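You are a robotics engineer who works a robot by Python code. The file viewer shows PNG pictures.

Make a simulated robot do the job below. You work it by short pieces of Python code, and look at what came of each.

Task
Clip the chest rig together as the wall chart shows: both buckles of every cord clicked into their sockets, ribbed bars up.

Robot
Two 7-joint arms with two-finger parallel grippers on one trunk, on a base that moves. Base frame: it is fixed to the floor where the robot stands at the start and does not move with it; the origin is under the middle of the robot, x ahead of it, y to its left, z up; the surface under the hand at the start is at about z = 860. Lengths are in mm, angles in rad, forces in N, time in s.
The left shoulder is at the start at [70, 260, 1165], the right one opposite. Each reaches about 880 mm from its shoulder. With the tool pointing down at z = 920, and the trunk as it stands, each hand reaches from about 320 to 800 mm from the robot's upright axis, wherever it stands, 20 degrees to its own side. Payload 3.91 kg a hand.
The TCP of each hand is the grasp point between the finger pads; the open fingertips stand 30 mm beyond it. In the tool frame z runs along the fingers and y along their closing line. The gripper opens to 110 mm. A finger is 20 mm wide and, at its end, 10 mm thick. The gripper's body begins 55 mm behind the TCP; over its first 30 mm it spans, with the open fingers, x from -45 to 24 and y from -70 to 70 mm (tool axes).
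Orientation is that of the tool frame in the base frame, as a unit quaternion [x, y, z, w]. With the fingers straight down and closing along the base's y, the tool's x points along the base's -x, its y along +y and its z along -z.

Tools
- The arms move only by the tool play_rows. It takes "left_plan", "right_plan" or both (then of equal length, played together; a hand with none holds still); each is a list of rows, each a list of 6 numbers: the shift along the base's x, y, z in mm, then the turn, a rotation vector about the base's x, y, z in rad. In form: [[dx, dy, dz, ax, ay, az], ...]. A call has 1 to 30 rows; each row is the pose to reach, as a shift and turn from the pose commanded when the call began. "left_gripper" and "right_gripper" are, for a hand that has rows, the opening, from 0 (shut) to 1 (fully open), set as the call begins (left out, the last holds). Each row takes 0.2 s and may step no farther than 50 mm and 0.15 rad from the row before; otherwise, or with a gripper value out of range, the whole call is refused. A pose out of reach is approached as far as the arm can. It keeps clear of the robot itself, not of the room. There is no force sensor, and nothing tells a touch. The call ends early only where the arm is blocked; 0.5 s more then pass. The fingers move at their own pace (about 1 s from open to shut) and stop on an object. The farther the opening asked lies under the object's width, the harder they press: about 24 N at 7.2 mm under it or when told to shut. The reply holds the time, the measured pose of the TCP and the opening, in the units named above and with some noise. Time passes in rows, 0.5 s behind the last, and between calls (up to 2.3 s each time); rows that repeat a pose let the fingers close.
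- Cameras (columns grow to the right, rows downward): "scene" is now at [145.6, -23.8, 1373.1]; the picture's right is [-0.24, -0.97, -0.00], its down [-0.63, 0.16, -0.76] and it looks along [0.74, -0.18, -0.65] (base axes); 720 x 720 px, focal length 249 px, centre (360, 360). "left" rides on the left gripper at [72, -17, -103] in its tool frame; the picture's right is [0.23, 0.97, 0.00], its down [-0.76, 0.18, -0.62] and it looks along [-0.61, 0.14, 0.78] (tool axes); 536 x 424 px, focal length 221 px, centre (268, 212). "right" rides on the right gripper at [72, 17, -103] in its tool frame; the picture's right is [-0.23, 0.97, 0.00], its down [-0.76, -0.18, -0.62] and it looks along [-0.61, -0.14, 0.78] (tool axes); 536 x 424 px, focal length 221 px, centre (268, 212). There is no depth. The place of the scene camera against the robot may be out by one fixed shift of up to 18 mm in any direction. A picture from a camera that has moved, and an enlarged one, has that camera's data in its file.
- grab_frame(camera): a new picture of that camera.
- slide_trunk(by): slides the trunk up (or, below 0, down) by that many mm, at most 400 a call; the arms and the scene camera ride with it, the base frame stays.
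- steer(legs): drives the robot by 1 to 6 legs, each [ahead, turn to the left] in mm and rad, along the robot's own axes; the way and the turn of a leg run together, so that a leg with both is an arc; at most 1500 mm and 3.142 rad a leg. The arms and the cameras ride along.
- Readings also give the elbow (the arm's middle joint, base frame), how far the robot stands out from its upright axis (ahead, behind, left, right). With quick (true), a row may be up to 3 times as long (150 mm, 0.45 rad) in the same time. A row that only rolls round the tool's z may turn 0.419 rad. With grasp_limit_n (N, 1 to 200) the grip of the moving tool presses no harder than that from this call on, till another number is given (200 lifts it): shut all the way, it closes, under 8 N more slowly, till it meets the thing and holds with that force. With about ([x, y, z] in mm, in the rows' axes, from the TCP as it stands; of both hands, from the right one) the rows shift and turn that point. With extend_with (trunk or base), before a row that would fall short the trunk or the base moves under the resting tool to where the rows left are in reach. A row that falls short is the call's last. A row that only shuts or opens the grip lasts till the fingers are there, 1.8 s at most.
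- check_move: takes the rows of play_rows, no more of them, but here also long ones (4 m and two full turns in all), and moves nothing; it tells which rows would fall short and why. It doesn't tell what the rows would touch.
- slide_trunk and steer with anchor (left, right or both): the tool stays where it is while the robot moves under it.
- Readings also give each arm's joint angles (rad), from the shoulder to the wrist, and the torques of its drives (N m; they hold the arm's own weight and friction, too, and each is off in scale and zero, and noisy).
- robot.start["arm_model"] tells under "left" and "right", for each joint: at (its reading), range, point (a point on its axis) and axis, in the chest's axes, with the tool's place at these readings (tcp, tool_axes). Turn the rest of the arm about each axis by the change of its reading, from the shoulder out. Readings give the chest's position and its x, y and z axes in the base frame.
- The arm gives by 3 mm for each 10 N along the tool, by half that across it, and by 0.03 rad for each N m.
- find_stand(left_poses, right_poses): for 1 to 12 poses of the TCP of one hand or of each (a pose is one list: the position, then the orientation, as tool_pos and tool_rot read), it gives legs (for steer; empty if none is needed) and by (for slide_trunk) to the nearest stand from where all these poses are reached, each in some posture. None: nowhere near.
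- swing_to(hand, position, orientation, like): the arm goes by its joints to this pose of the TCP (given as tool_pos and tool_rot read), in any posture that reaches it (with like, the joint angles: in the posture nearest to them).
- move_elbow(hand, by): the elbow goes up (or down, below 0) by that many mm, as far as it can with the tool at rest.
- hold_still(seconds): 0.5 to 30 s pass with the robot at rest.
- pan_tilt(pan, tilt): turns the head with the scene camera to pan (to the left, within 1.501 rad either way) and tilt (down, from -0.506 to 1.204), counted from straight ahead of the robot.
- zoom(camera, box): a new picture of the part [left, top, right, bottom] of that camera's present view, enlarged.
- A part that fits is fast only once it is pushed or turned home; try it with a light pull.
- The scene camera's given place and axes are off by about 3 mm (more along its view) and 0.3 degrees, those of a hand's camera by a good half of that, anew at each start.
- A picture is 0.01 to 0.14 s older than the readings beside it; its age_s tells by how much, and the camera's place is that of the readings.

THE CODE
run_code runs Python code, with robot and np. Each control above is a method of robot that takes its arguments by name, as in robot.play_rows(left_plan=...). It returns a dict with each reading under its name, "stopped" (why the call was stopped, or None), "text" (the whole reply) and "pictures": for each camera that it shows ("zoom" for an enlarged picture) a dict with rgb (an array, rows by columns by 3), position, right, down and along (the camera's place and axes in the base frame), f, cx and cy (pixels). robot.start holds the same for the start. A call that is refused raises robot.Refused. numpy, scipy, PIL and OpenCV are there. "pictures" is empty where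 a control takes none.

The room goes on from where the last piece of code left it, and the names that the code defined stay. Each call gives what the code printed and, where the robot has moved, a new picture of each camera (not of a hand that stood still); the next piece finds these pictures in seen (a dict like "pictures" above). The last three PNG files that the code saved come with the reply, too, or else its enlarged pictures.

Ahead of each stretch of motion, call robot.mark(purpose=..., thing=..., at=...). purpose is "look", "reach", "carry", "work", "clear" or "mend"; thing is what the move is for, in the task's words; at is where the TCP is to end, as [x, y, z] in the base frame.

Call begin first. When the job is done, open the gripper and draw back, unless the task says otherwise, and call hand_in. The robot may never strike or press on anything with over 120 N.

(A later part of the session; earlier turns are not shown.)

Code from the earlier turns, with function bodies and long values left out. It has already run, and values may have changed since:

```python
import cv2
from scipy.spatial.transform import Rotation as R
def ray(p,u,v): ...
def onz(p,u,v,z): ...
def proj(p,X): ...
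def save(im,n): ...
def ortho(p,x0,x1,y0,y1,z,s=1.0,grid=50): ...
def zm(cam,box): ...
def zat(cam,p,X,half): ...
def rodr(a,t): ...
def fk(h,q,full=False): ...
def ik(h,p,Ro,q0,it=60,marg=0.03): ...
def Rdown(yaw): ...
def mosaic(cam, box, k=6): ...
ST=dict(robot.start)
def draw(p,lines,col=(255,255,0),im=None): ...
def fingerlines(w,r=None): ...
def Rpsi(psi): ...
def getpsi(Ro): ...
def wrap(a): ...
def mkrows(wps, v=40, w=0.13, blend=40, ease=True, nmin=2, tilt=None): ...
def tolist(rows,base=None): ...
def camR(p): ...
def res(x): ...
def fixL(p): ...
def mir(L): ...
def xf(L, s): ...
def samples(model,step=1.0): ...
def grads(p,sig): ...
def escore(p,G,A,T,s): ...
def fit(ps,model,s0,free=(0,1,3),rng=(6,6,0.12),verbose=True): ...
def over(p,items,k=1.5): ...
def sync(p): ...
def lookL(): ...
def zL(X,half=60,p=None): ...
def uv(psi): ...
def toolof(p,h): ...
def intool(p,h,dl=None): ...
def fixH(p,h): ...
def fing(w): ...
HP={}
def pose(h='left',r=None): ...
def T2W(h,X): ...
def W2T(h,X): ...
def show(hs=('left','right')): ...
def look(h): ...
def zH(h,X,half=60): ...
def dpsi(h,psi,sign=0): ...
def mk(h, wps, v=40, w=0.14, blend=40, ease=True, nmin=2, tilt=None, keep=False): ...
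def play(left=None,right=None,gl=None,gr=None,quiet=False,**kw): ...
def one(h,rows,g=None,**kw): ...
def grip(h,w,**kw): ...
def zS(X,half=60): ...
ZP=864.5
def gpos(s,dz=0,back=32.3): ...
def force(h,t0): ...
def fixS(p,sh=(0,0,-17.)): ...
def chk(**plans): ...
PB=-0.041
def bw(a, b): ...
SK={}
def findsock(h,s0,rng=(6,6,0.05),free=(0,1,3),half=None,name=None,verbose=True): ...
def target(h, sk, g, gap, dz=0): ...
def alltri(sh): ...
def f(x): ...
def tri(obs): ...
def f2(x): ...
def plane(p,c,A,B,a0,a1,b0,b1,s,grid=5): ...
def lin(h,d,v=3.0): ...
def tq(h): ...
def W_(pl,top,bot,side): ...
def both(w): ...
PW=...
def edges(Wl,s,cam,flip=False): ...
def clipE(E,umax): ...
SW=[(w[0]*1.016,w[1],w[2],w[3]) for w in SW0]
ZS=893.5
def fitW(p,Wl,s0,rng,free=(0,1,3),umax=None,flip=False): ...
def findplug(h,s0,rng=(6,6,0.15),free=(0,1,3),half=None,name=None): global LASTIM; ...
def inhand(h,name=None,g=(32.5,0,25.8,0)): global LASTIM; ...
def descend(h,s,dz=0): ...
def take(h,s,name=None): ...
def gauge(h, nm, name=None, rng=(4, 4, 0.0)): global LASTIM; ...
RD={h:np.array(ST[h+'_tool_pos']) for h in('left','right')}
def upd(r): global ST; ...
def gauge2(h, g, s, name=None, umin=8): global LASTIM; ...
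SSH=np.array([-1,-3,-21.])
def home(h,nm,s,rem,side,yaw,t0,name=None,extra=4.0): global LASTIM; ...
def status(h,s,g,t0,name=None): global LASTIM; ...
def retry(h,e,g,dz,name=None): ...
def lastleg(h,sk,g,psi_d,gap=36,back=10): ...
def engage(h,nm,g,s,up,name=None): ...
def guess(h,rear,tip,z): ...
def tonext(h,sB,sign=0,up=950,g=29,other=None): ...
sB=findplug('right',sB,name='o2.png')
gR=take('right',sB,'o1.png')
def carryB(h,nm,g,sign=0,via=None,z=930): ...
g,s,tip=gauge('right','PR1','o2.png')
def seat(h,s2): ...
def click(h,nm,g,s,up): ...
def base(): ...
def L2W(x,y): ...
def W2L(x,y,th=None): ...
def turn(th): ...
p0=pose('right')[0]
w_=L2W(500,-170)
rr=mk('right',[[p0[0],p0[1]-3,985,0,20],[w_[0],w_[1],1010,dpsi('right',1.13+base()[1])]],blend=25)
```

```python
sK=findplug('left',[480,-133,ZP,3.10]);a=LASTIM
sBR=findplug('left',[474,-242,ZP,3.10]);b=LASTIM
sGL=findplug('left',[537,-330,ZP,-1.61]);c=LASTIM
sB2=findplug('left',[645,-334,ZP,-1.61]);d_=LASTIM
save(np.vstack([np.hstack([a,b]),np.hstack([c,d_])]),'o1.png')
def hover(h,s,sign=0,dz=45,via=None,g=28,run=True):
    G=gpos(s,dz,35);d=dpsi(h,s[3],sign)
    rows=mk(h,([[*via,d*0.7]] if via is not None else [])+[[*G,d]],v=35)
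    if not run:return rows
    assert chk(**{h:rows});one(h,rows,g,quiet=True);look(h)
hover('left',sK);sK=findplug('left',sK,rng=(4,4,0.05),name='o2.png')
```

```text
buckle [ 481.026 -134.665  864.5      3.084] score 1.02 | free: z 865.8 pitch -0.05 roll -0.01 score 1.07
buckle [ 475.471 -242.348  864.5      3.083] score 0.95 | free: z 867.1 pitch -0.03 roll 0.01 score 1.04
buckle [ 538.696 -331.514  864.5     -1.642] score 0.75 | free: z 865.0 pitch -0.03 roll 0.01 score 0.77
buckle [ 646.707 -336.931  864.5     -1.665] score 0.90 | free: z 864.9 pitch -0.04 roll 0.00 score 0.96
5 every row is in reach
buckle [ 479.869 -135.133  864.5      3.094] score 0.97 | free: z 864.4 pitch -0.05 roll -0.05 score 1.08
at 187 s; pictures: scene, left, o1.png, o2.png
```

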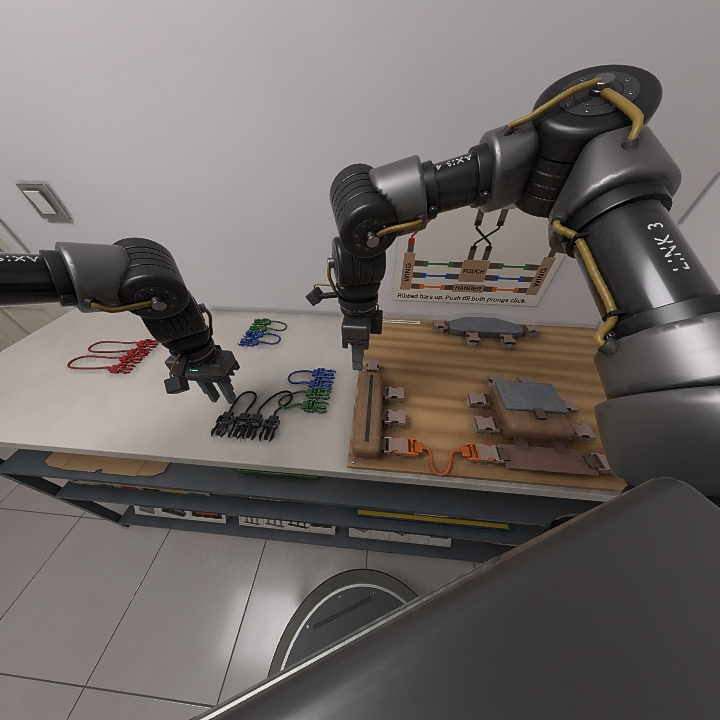

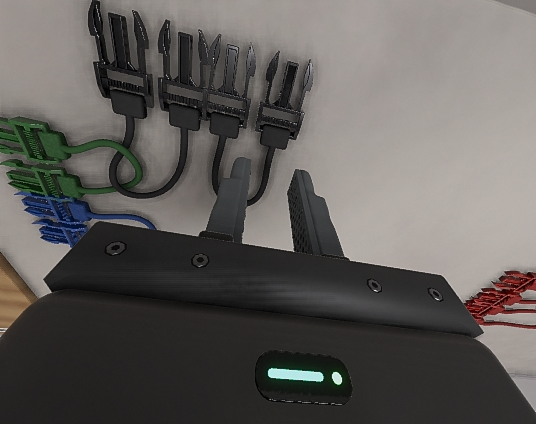

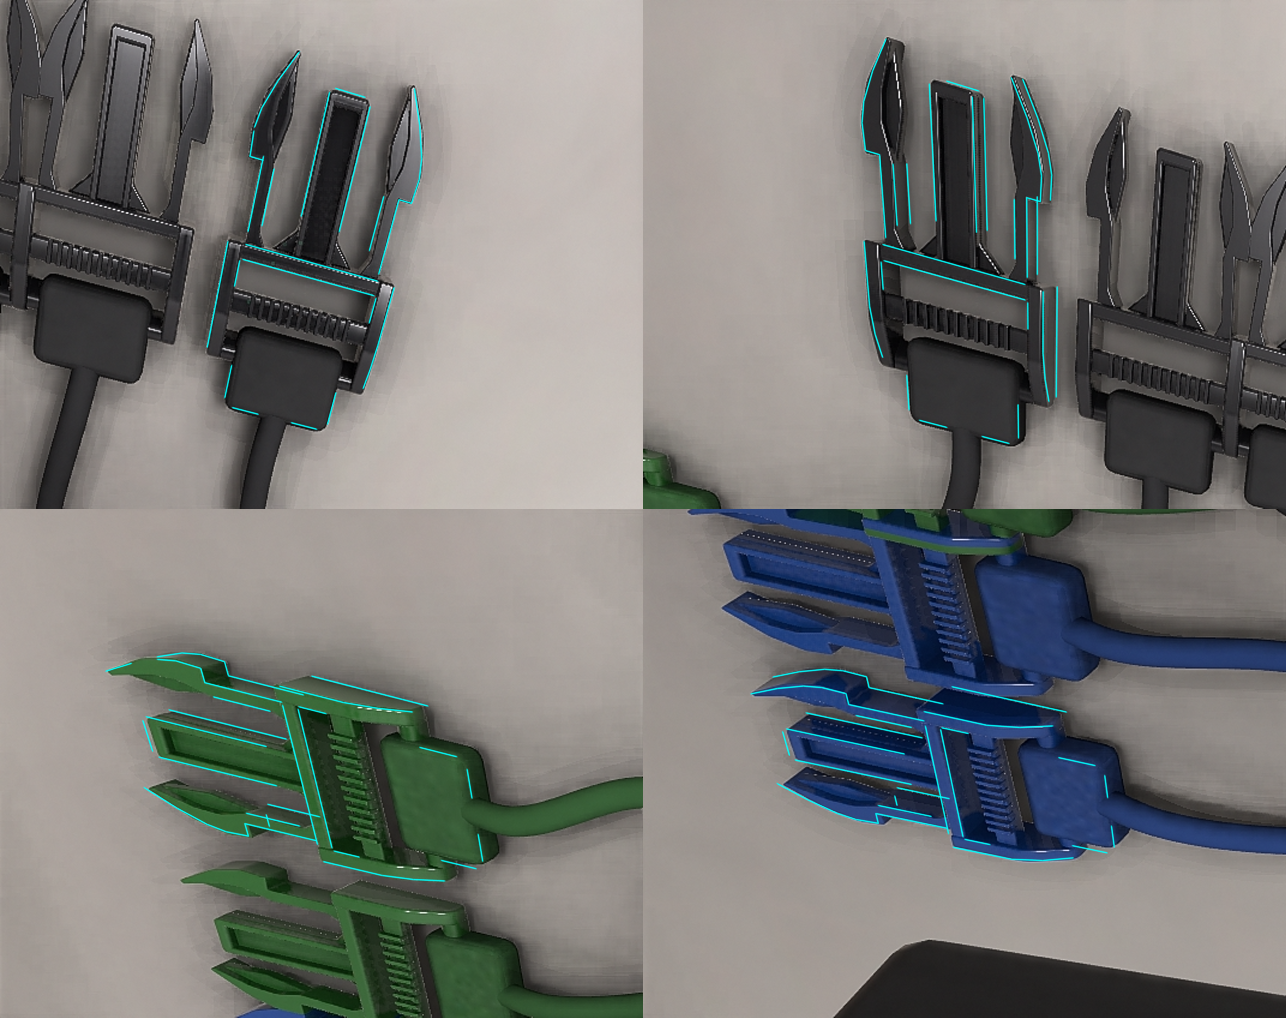

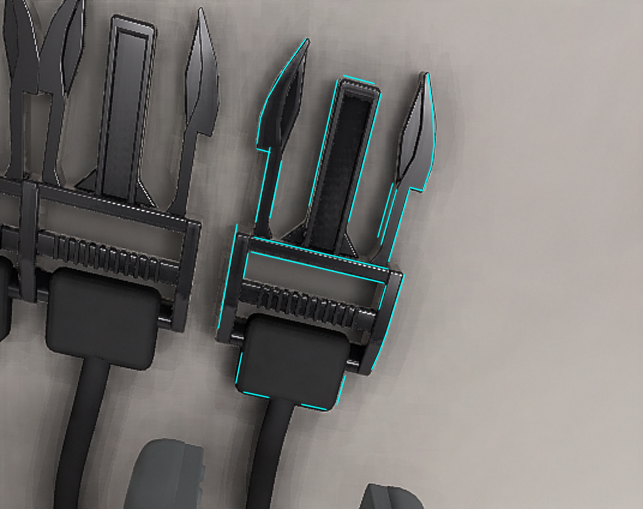

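```python
gL=take('left',sK,'o1.png')
robot.mark(purpose='work',thing='draw the black cords aside to open the loop that hooks the green cord',at=[590,25,900])
d=dpsi('left',1.3,-1)
rl=mk('left',[[522,-118,901,d*0.15,12],[570,-50,901,d*0.8],[590,25,901,d,14]],v=22,blend=25)
if chk(left=rl): play(rl)
Sx=fixS(robot.grab_frame(camera='scene')['pictures']['scene'],SSH)
p=fixS(zat('scene',Sx,[550,-180,865],75),SSH);save(ortho(p,420,700,-380,30,866,2.6,50),'o2.png')
```

```text
at bottom, buckle in tool [34.455 -0.572 26.523] dpsi -0.009 z 890.99 score 1.05
gripped w 21.1
left in hand [32.384 -0.193 27.606 -0.017] score 1.10 | with pitch: z 27.6 pitch 0.058 score 1.11
grip z 27.58000000000004
18 every row is in reach
t 193.7
L [589.9  22.9 902. ] psi 1.304 tilt [-0.006 -0.002] w 21.1 q [ 1.73  0.12 -2.33  0.71 -1.16  0.65  0.01] tq [30.   1.3  1.5 -6.3 -0.2 -0.4 -0.1] elb [ 349.  -41. 1206.]
at 194 s; pictures: scene, left, o1.png, o2.png
```

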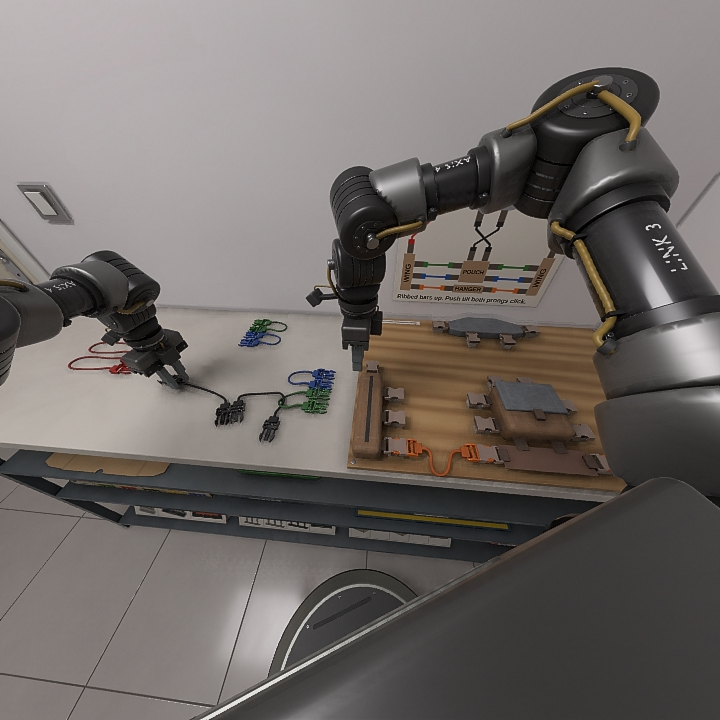

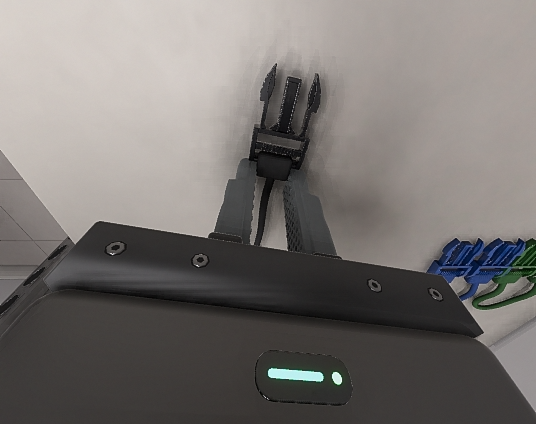

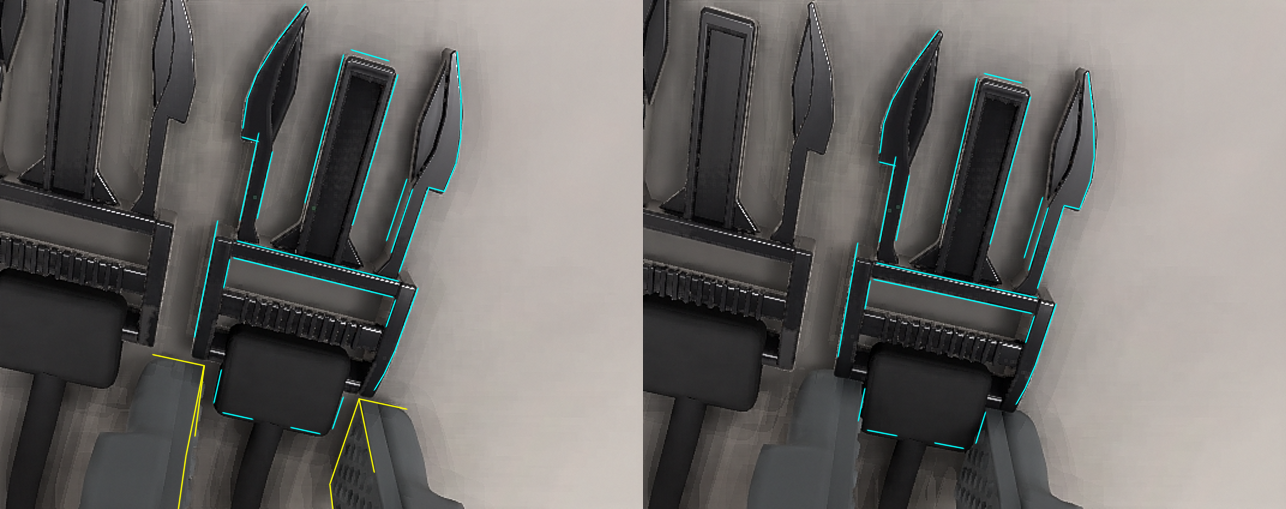

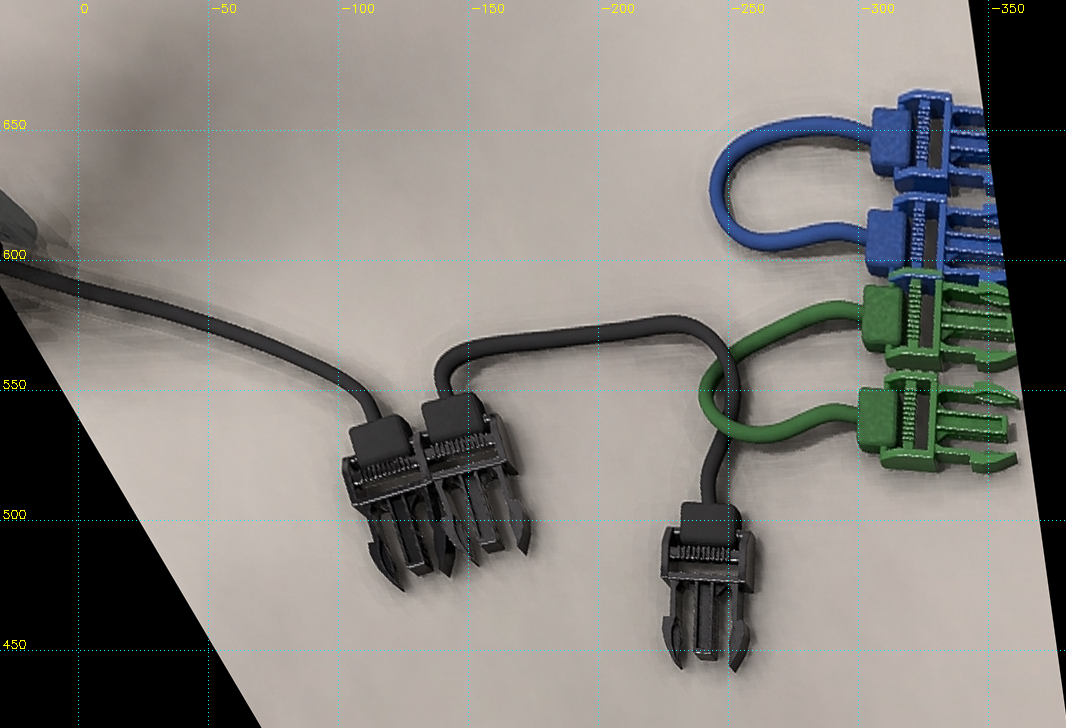

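```python
look('left');look('right')
robot.mark(purpose='reach',thing='free buckle of the near green cord, to unhook it',at=[539,-298,891])
rl=mk('left',[[575,57,901,0.1]],v=8)
rr=mk('right',[[539,-345,937,dpsi('right',1.52)]],v=25)
if chk(left=rl,right=rr): play(rl,rr,gr=27)
look('right');sGL=findplug('right',sGL,rng=(5,5,0.1),name='o1.png')
Sx=fixS(robot.grab_frame(camera='scene')['pictures']['scene'],SSH)
p=fixS(zat('scene',Sx,[550,-180,865],75),SSH);save(ortho(p,420,700,-380,30,866,2.6,50),'o2.png')
```

```text
7 every row is in reach
t 195.7
L [576.4  58.3 900.6] psi 1.395 tilt [0.002 0.001] w 21.1 q [ 1.72  0.16 -2.35  0.67 -1.18  0.67  0.02] tq [30.3  1.   0.4 -6.5 -0.4 -0.5 -0.1] elb [ 341.  -28. 1203.]
R [ 538.2 -346.5  937.1] psi 1.520 tilt [-0.    -0.003] w 26.7 q [ 1.91  0.14 -1.98  1.74 -1.16  0.28 -1.11] tq [21.6  0.6  6.7 -1.5  0.   0.1 -0.1] elb [ 554. -572. 1281.]
buckle [ 536.02  -331.519  864.5     -1.644] score 0.93 | free: z 865.2 pitch -0.04 roll -0.01 score 0.97
at 196 s; pictures: scene, right, left, o1.png, o2.png
```

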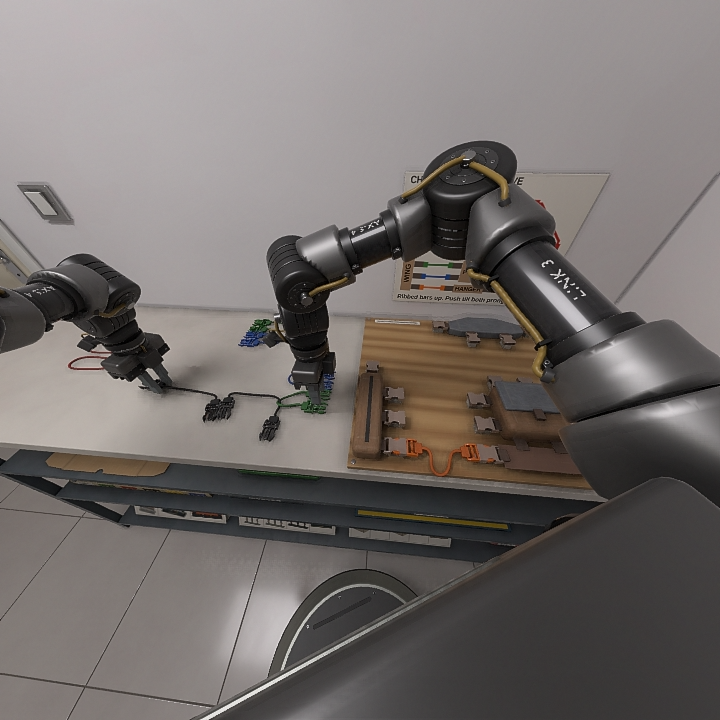

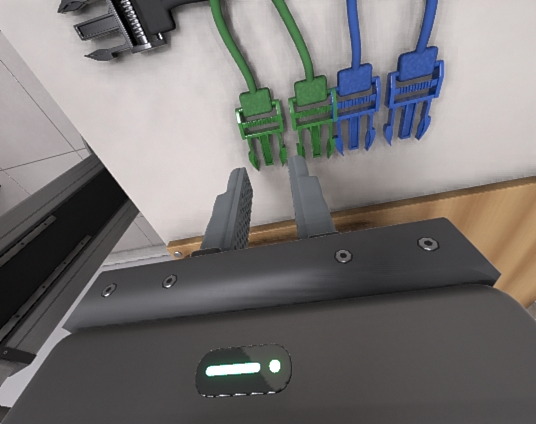

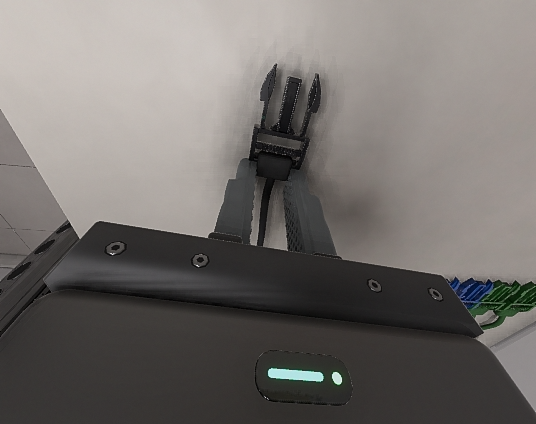

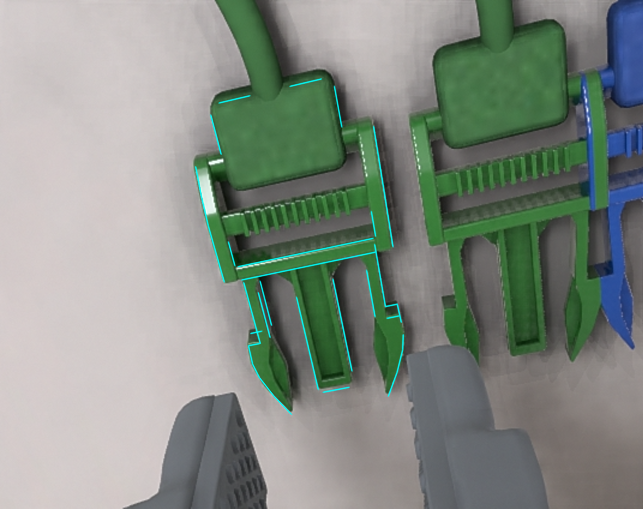

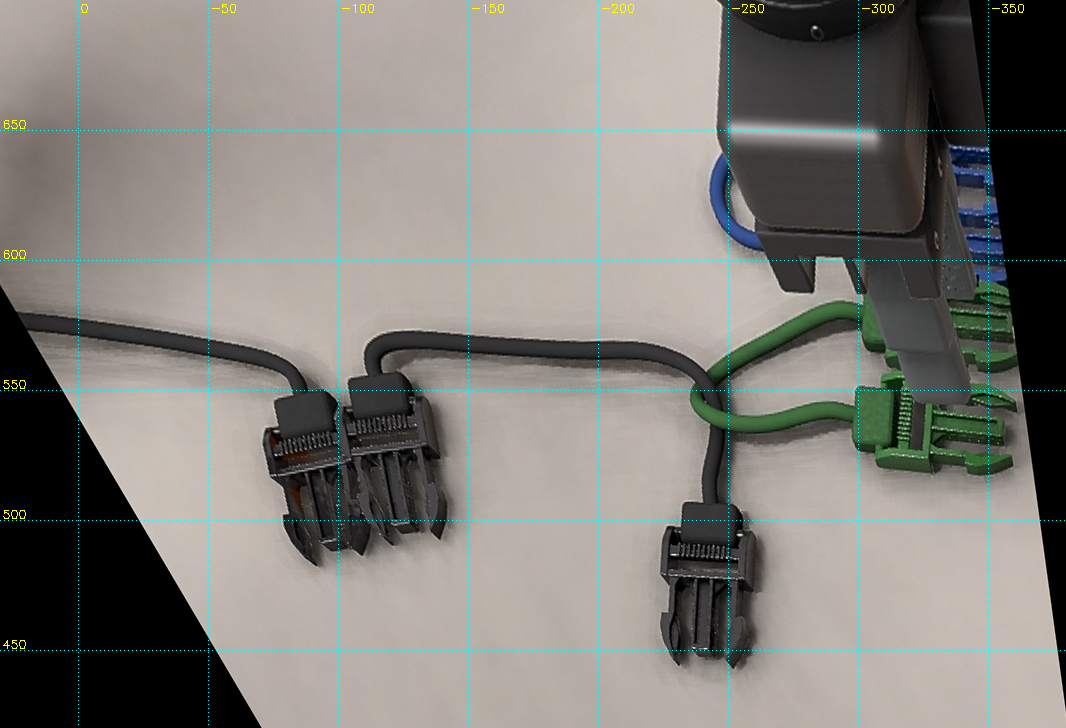

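```python
G=gpos(sGL,0,35);d=dpsi('right',sGL[3]+np.pi);U,V=uv(sGL[3]);G=G-0.7*V
one('right',mk('right',[[G[0],G[1],G[2]+24,d,18],[*G,d,9]],blend=12),quiet=True)
look('right');p=zH('right',T2W('right',[-12,0,25]),70)
s2,E,sc=fitW(p,PW,sGL,(2.5,2.5,0.0),(0,1));print(W2T('right',s2[:3]),pose('right')[0],sc)
save(over(p,[(E,s2)],1.5),'o1.png')
```

```text
[-35.005  -0.425  27.921] [ 538.65 -295.56  892.5 ] 0.6870342697926134
at 198 s; pictures: scene, right, o1.png
```

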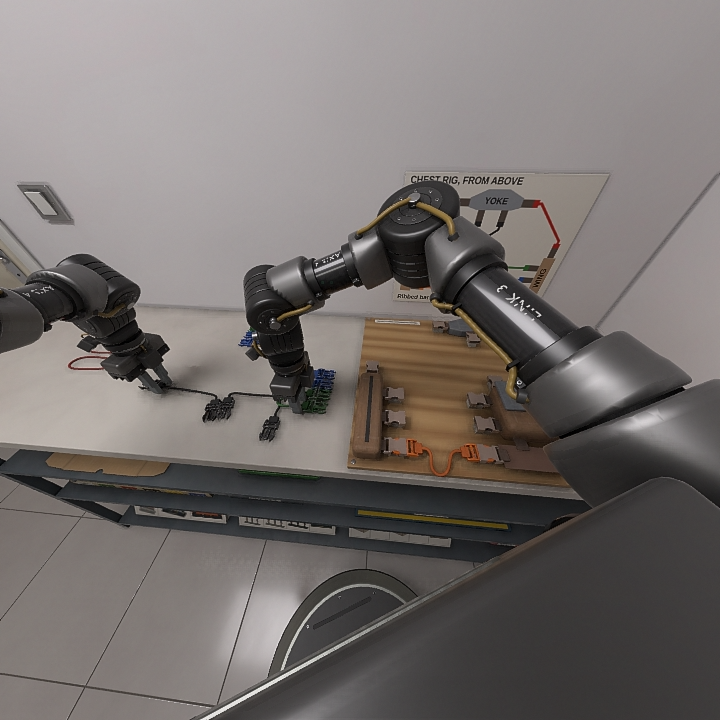

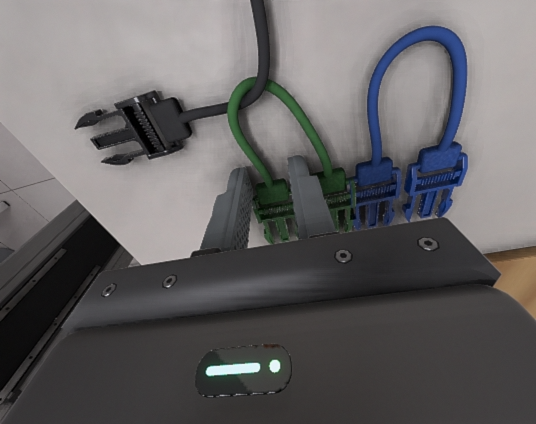

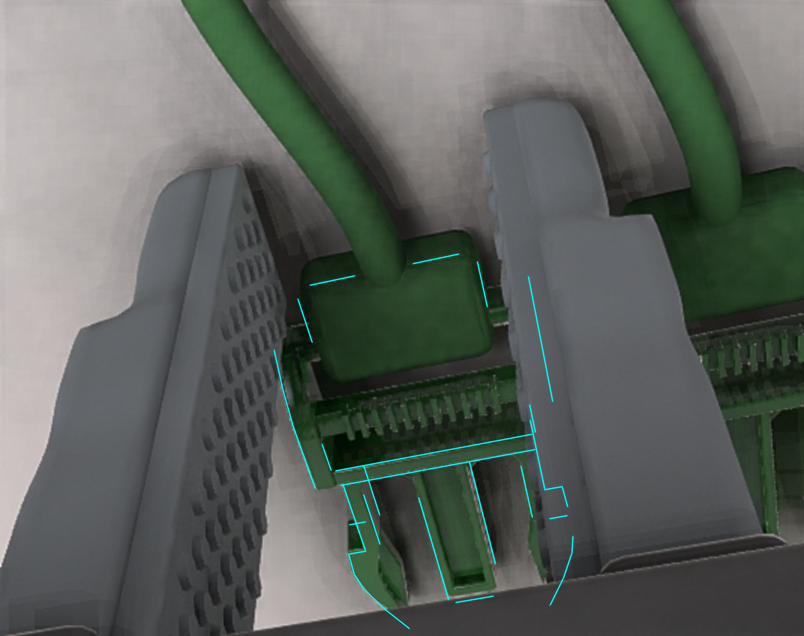

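```python
seat('right',s2);look('right');zg=pose('right')[0][2];print(zg)
robot.mark(purpose='work',thing='unhook the green cord from the black one',at=[512,-192,891])
d=dpsi('right',2.6-np.pi,-1)
rr=mk('right',[[534,-290,917,d*0.1,12],[515,-240,922,d*0.55],[512,-192,914,d],[512,-192,zg+0.3,d,7]],v=18,blend=[12,25,10])
if chk(right=rr): play(right=rr)
Sx=fixS(robot.grab_frame(camera='scene')['pictures']['scene'],SSH)
look('right');save(ortho(HP['right'],440,680,-340,-80,866,3.5,50),'o2.png')
```

```text
gripped w 21.2
893.62
20 every row is in reach
t 203.4
R [ 512.8 -189.8  893.8] psi -0.537 tilt [0.002 0.001] w 21.2 q [ 1.75 -0.3  -1.98  1.07 -1.24  0.37  0.76] tq [20.1  2.6  5.  -2.   0.1 -0.  -0. ] elb [ 479. -424. 1215.]
at 203 s; pictures: scene, right, o2.png
```

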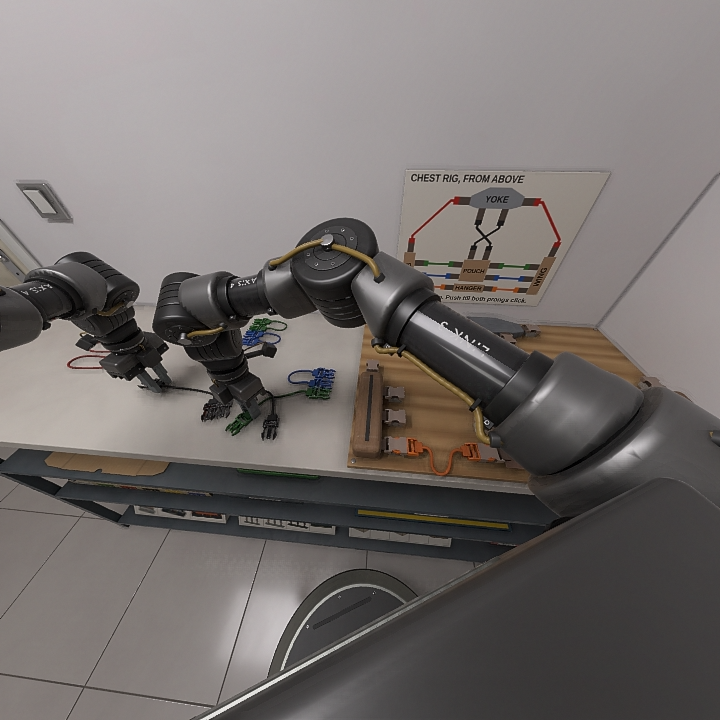

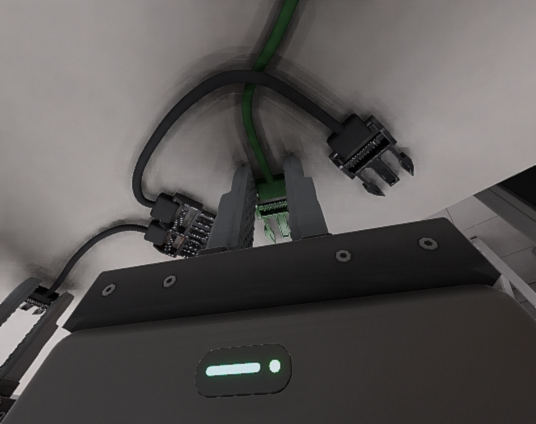

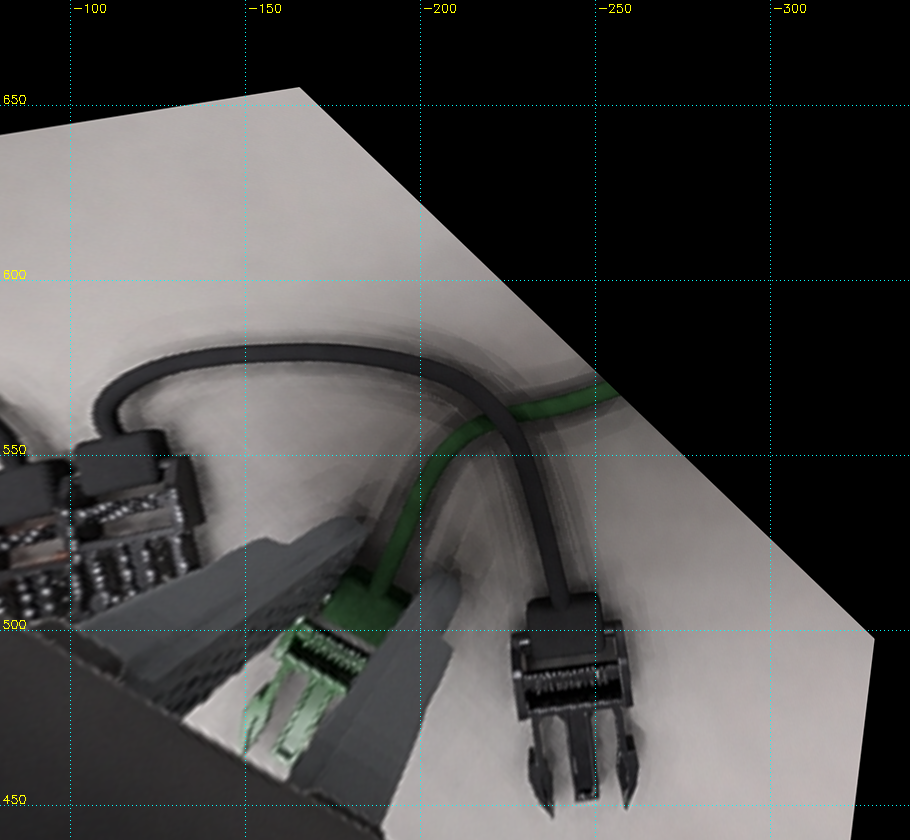

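```python
sBR=np.array([479,-243,ZP,3.1]);sGL=np.array([484,-172,ZP,2.6])
robot.mark(purpose='reach',thing='free buckle of the second black cord',at=list(gpos(sBR)))
tonext('right',sBR,+1,up=936,g=28)
sBR=findplug('right',sBR,name='o1.png');sGL=findplug('right',sGL,rng=(8,8,0.2))
```

```text
31 every row is in reach
t 211.0
R [ 514.3 -247.2  939. ] psi 3.096 tilt [ 0.002 -0.   ] w 27.9 q [ 2.05 -0.19 -2.24  1.5  -0.83  0.53 -2.54] tq [21.1  3.9  4.8 -2.9  0.1  0.2  0. ] elb [ 480. -468. 1317.]
buckle [ 475.217 -245.026  864.5      3.269] score 0.93 | free: z 864.5 pitch -0.04 roll 0.02 score 0.97
buckle [ 483.041 -173.87   864.5      2.627] score 0.92 | free: z 866.6 pitch -0.03 roll 0.01 score 0.96
at 211 s; pictures: scene, right, o1.png
```

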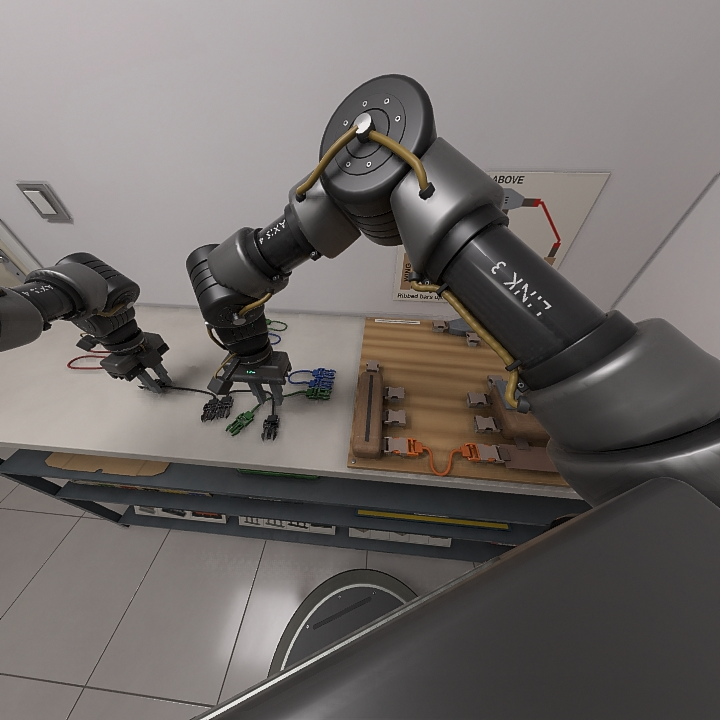

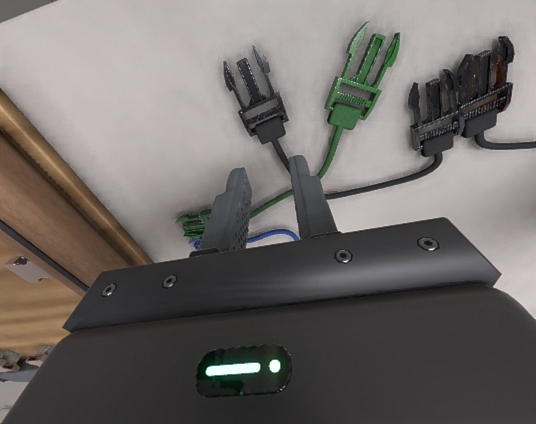

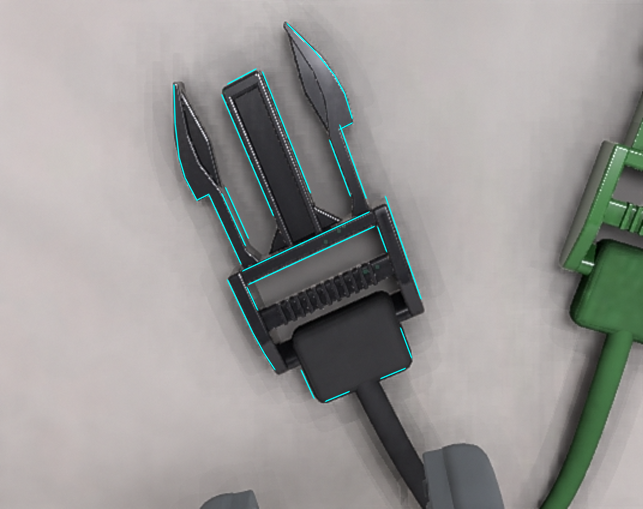

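```python
gR=take('right',sBR,'o1.png');look('left')
robot.mark(purpose='carry',thing='both black cords, lifted to pull them apart',at=[460,-455,1170])
pl,pr=pose('left')[0],pose('right')[0]
rl=mk('left',[[578,30,990,0],[590,-60,1110,-0.15],[596,-150,1170,dpsi('left',1.15)]],v=24,blend=50)
rr=mk('right',[[505,-255,980,0],[480,-360,1110,0.2],[460,-455,1170,0.35]],v=24,blend=50)
n=min(len(rl),len(rr));print([int(np.linalg.norm(pl+a[0]-pr-b[0])) for a,b in zip(rl,rr)])
if chk(left=rl,right=rr): play(rl,rr)
```

```text
at bottom, buckle in tool [34.398  0.046 27.174] dpsi -0.003 z 891.6 score 1.09
gripped w 21.1
right in hand [32.981 -0.64  28.382 -0.018] score 1.07 | with pitch: z 28.5 pitch 0.048 score 1.08
grip z 28.710000000000036
[305, 303, 300, 299, 298, 299, 301, 303, 304, 306, 307, 308, 309, 311, 313, 320, 328]
18 left hand would fall short: row 15, 16, 17, 18 (row 15: joint 3 at its end (1 is at the shoulder); short by 22.0 mm and 0.017 rad; the last pose is in reach with the trunk moved by 50.0 mm; with extend_with the robot looks for a place from which the rows are in reach)
at 214 s; pictures: scene, right, o1.png
```

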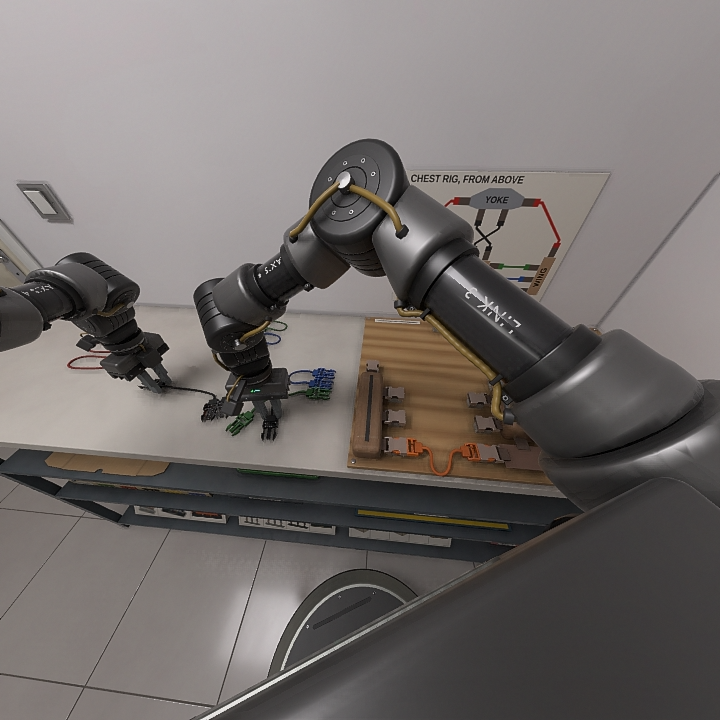

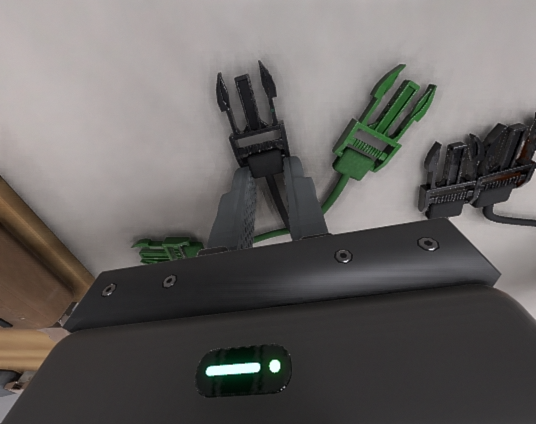

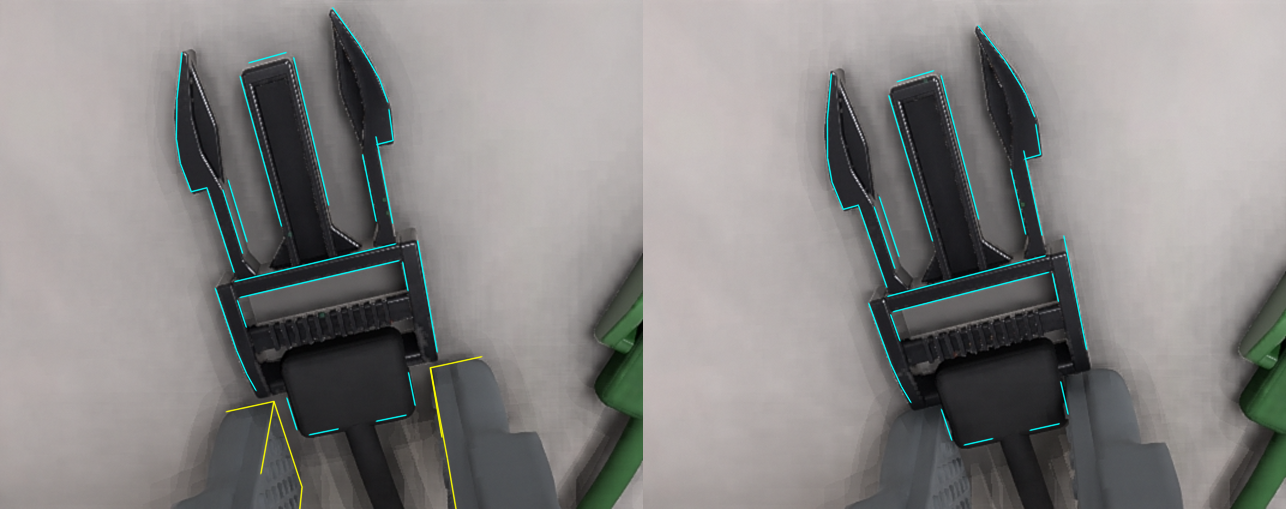

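```python
rl=mk('left',[[560,25,990,0],[545,-50,1110,-0.1],[540,-110,1165,dpsi('left',1.3)]],v=22,blend=50)
rr=mk('right',[[505,-260,980,0],[478,-355,1110,0.2],[455,-440,1165,0.4]],v=24,blend=50)
print(len(rl),len(rr),[int(np.linalg.norm(pl+a[0]-pr-b[0])) for a,b in zip(rl,rr)])
if chk(left=rl,right=rr): play(rl,rr)
```

```text
17 17 [306, 304, 301, 299, 300, 302, 305, 308, 311, 314, 318, 322, 327, 331, 336, 339, 340]
17 every row is in reach
t 217.8
L [ 539.3 -110.9 1164. ] psi 1.301 tilt [-0.001  0.002] w 21.1 q [ 2.33  0.04 -2.31  1.15 -1.3   0.96  0.29] tq [25.5  4.2  1.7 -7.8 -0.4 -0.6 -0.1] elb [ 280. -105. 1409.]
R [ 455.7 -442.6 1164.1] psi -2.613 tilt [-0.001 -0.004] w 21.1 q [ 2.75  0.26 -2.24  2.11 -0.72  0.83 -3.01] tq [12.4  1.   3.9 -5.2 -0.1  0.2 -0.1] elb [ 388. -691. 1502.]
at 218 s; pictures: scene, right, left
```

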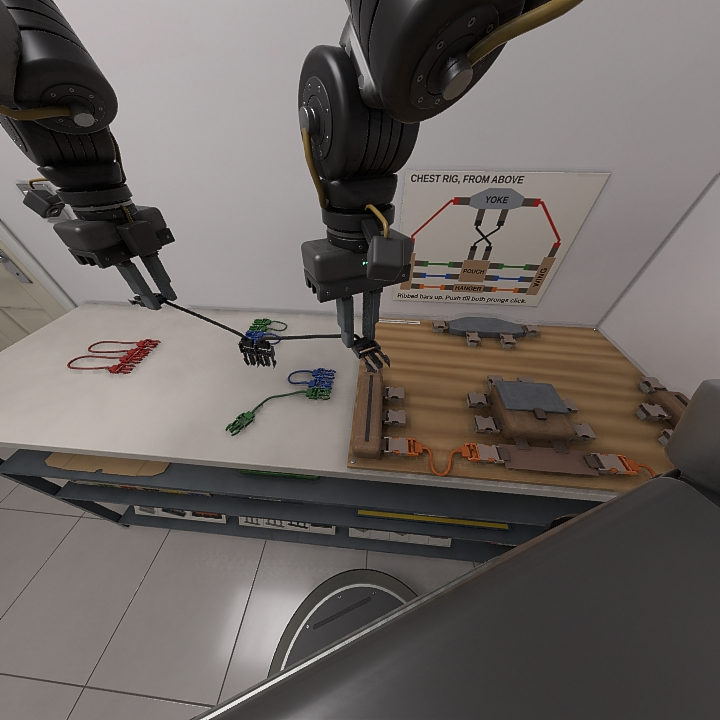

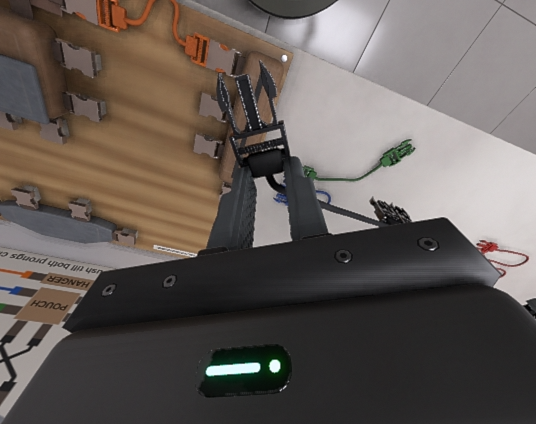

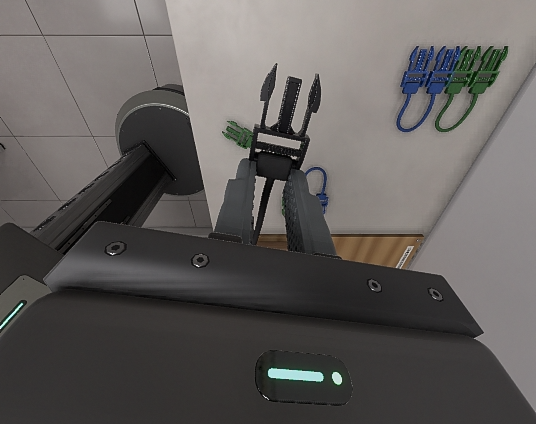

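```python
def part(dl,dr,first,step=10,nmax=5,fmax=30):
    dl=np.array(dl,float);dr=np.array(dr,float);T={h:tq(h) for h in('left','right')};last=0
    for k in range(nmax):
        L=first if k==0 else step;n=max(2,int(np.ceil(L/7)))
        rl=[(dl*L*(i+1)/n,R.identity()) for i in range(n)];rr=[(dr*L*(i+1)/n,R.identity()) for i in range(n)]
        if not chk(left=rl,right=rr):return False
        play(rl,rr,quiet=True)
        u=RD['left']-RD['right'];D=np.linalg.norm(u);u/=D
        f=(force('left',T['left'])@u-force('right',T['right'])@u)/2;print('distance %.0f tension %.1f'%(D,f),ST['left_grip_width'],ST['right_grip_width'])
        if k>0 and f<last-4:return True
        if f>fmax:return False
        last=f
    return False
robot.mark(purpose='work',thing='pull the two clinging black cords apart',at=[430,-465,1165])
ok=part([0.12,0.49,0],[-0.35,-0.42,0],34,step=12,nmax=3);print(ok)
gR=inhand('right','o1.png')
```

```text
5 every row is in reach
distance 368 tension 9.5 21.1 21.1
2 every row is in reach
distance 380 tension 8.5 21.1 21.1
2 every row is in reach
distance 389 tension 15.5 21.1 21.1
False
right in hand [32.014 -0.63  27.131 -0.034] score 1.10 | with pitch: z 26.9 pitch -0.012 score 1.10
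at 225 s; pictures: scene, right, left, o1.png
```

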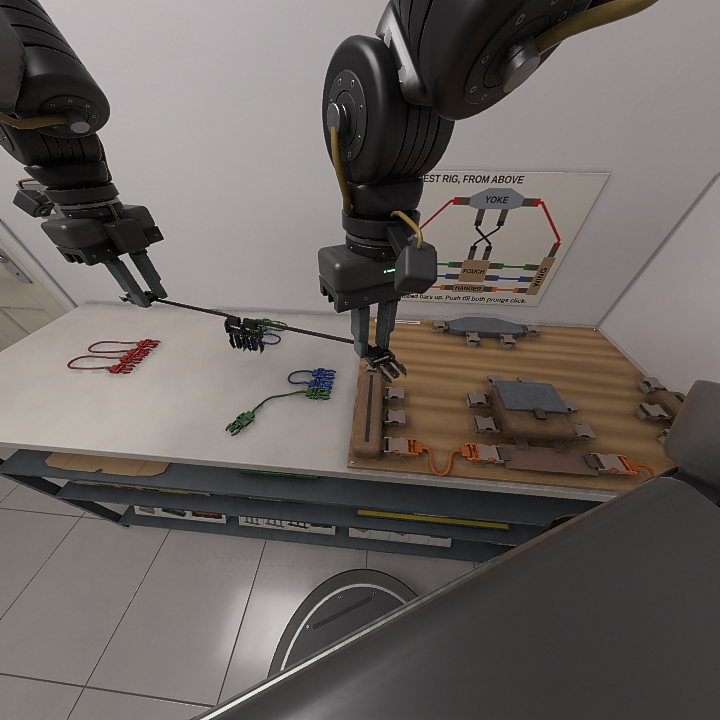

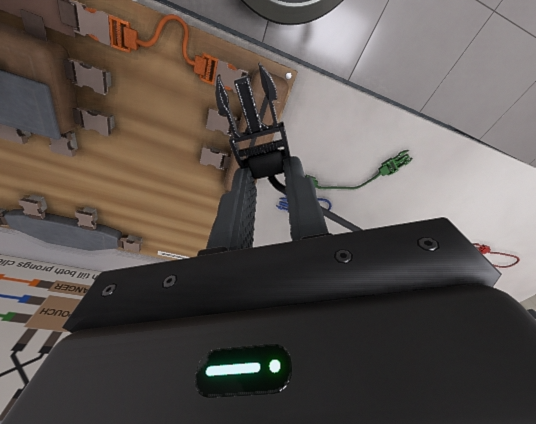

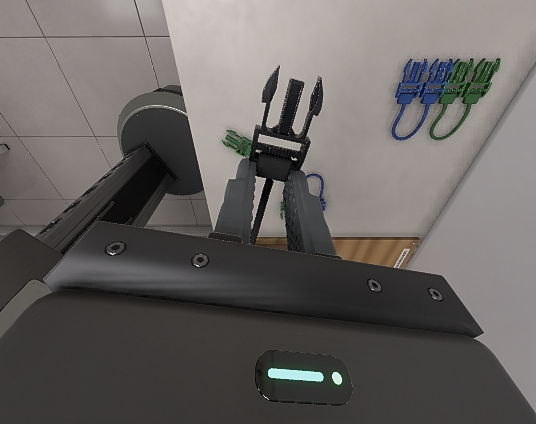

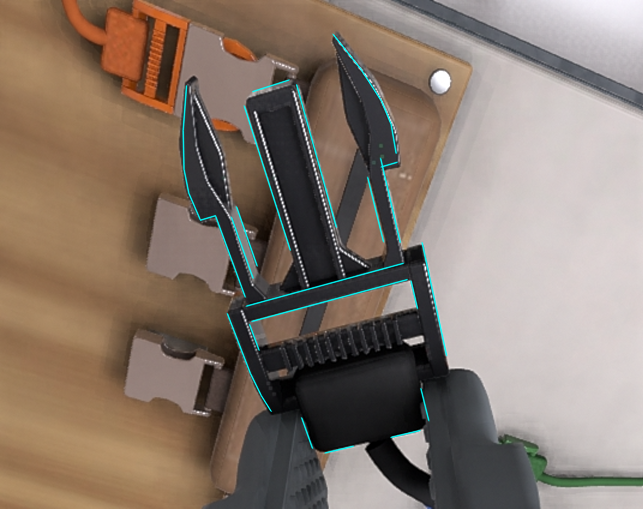

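```python
def part2(dl,dr,step=10,nmax=3):
    dl=np.array(dl,float);dr=np.array(dr,float);T={h:tq(h) for h in('left','right')}
    for k in range(nmax):
        rl=[(dl*step*(i+1)/2,R.identity()) for i in range(2)];rr=[(dr*step*(i+1)/2,R.identity()) for i in range(2)]
        if not chk(left=rl,right=rr):return False
        play(rl,rr,quiet=True)
        u=RD['left']-RD['right'];D=np.linalg.norm(u);u/=D
        f=(force('left',T['left'])@u-force('right',T['right'])@u)/2;print('distance %.0f tension change %.1f'%(D,f),ST['left_grip_width'],ST['right_grip_width'])
        if f<-6:return True
    return False
print(part2([0.12,0.49,0],[-0.25,-0.45,0],step=12,nmax=2))
```

```text
2 every row is in reach
distance 413 tension change -17.4 21.1 21.1
True
at 226 s; pictures: scene, right, left
```

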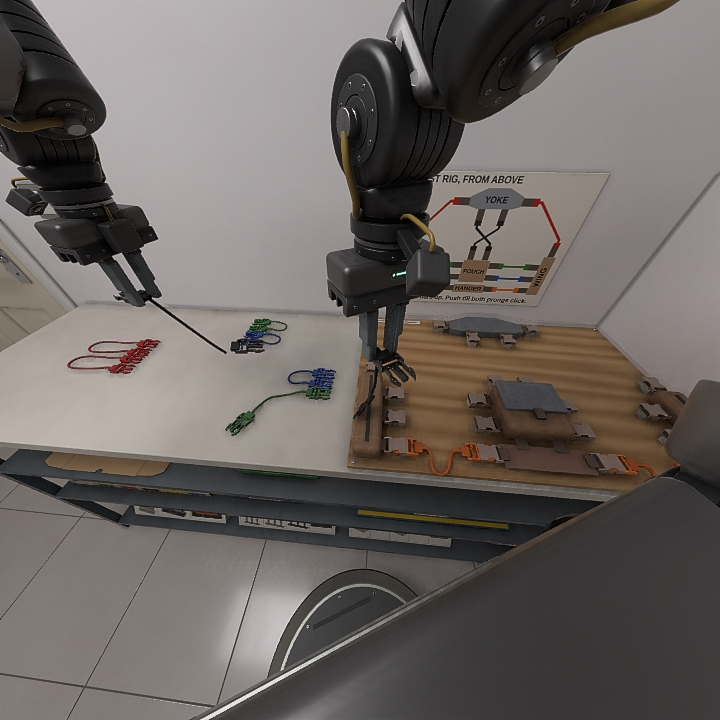

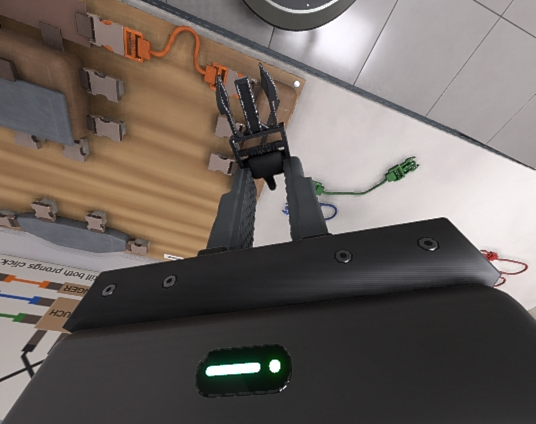

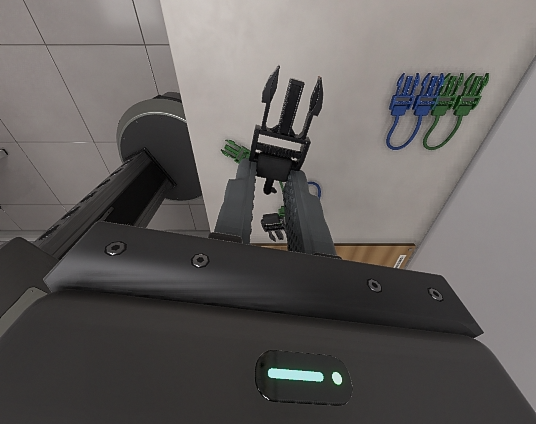

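```python
look('right');gR=inhand('right')[:4]
SK['YBR']=np.r_[766,-866,ZS,PB];SK['YBL']=np.r_[770,-766,ZS,PB];SK['PTL']=np.r_[634,-777,ZS,PB+np.pi];SK['PTR']=np.r_[631,-845,ZS,PB+np.pi]
Sx=fixS(robot.grab_frame(camera='scene')['pictures']['scene'],SSH+[-3,-3,0]);ims=[]
for n in('YBL','YBR'):
    p=fixS(zat('scene',Sx,SK[n][:3]+[15,0,0],22),SSH+[-3,-3,0]);s,E,sc=fitW(p,SW,SK[n],(10,10,0),(0,1));print(n,s[:4],sc);SK[n]=s[:4];ims.append(over(p,[(E,s)],.6))
save(np.hstack(ims),'o1.png')
robot.mark(purpose='carry',thing='black cord to the yoke\'s right lower socket',at=list(target('right',SK['YBR'],gR,36)[0]))
d=dpsi('right',0.88,-1)
rr=mk('right',[[500,-680,1205,d*0.4],[585,-960,1195,d*0.95],[594,-986,1160,d]],v=26,w=0.125,blend=60)
if chk(right=rr): play(right=rr)
```

```text
right in hand [31.884 -0.73  27.332 -0.038] score 1.01 | with pitch: z 27.5 pitch -0.012 score 0.98
YBL [ 762.826 -762.286  893.5     -0.034] 1.0267530391656958
YBR [ 758.501 -861.343  893.5     -0.035] 1.0295354726541828
25 right hand would fall short: row 11, 12, 13, 14, 15, 16, 17, 18, 19, 20, 21, 22, 23, 24, 25 (row 11: joint 1, 5 at its end (1 is at the shoulder); short by 25.0 mm and 0.122 rad; another posture of the arm reaches the last pose; with extend_with the robot looks for a place from which the rows are in reach)
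at 236 s; pictures: scene, o1.png
```

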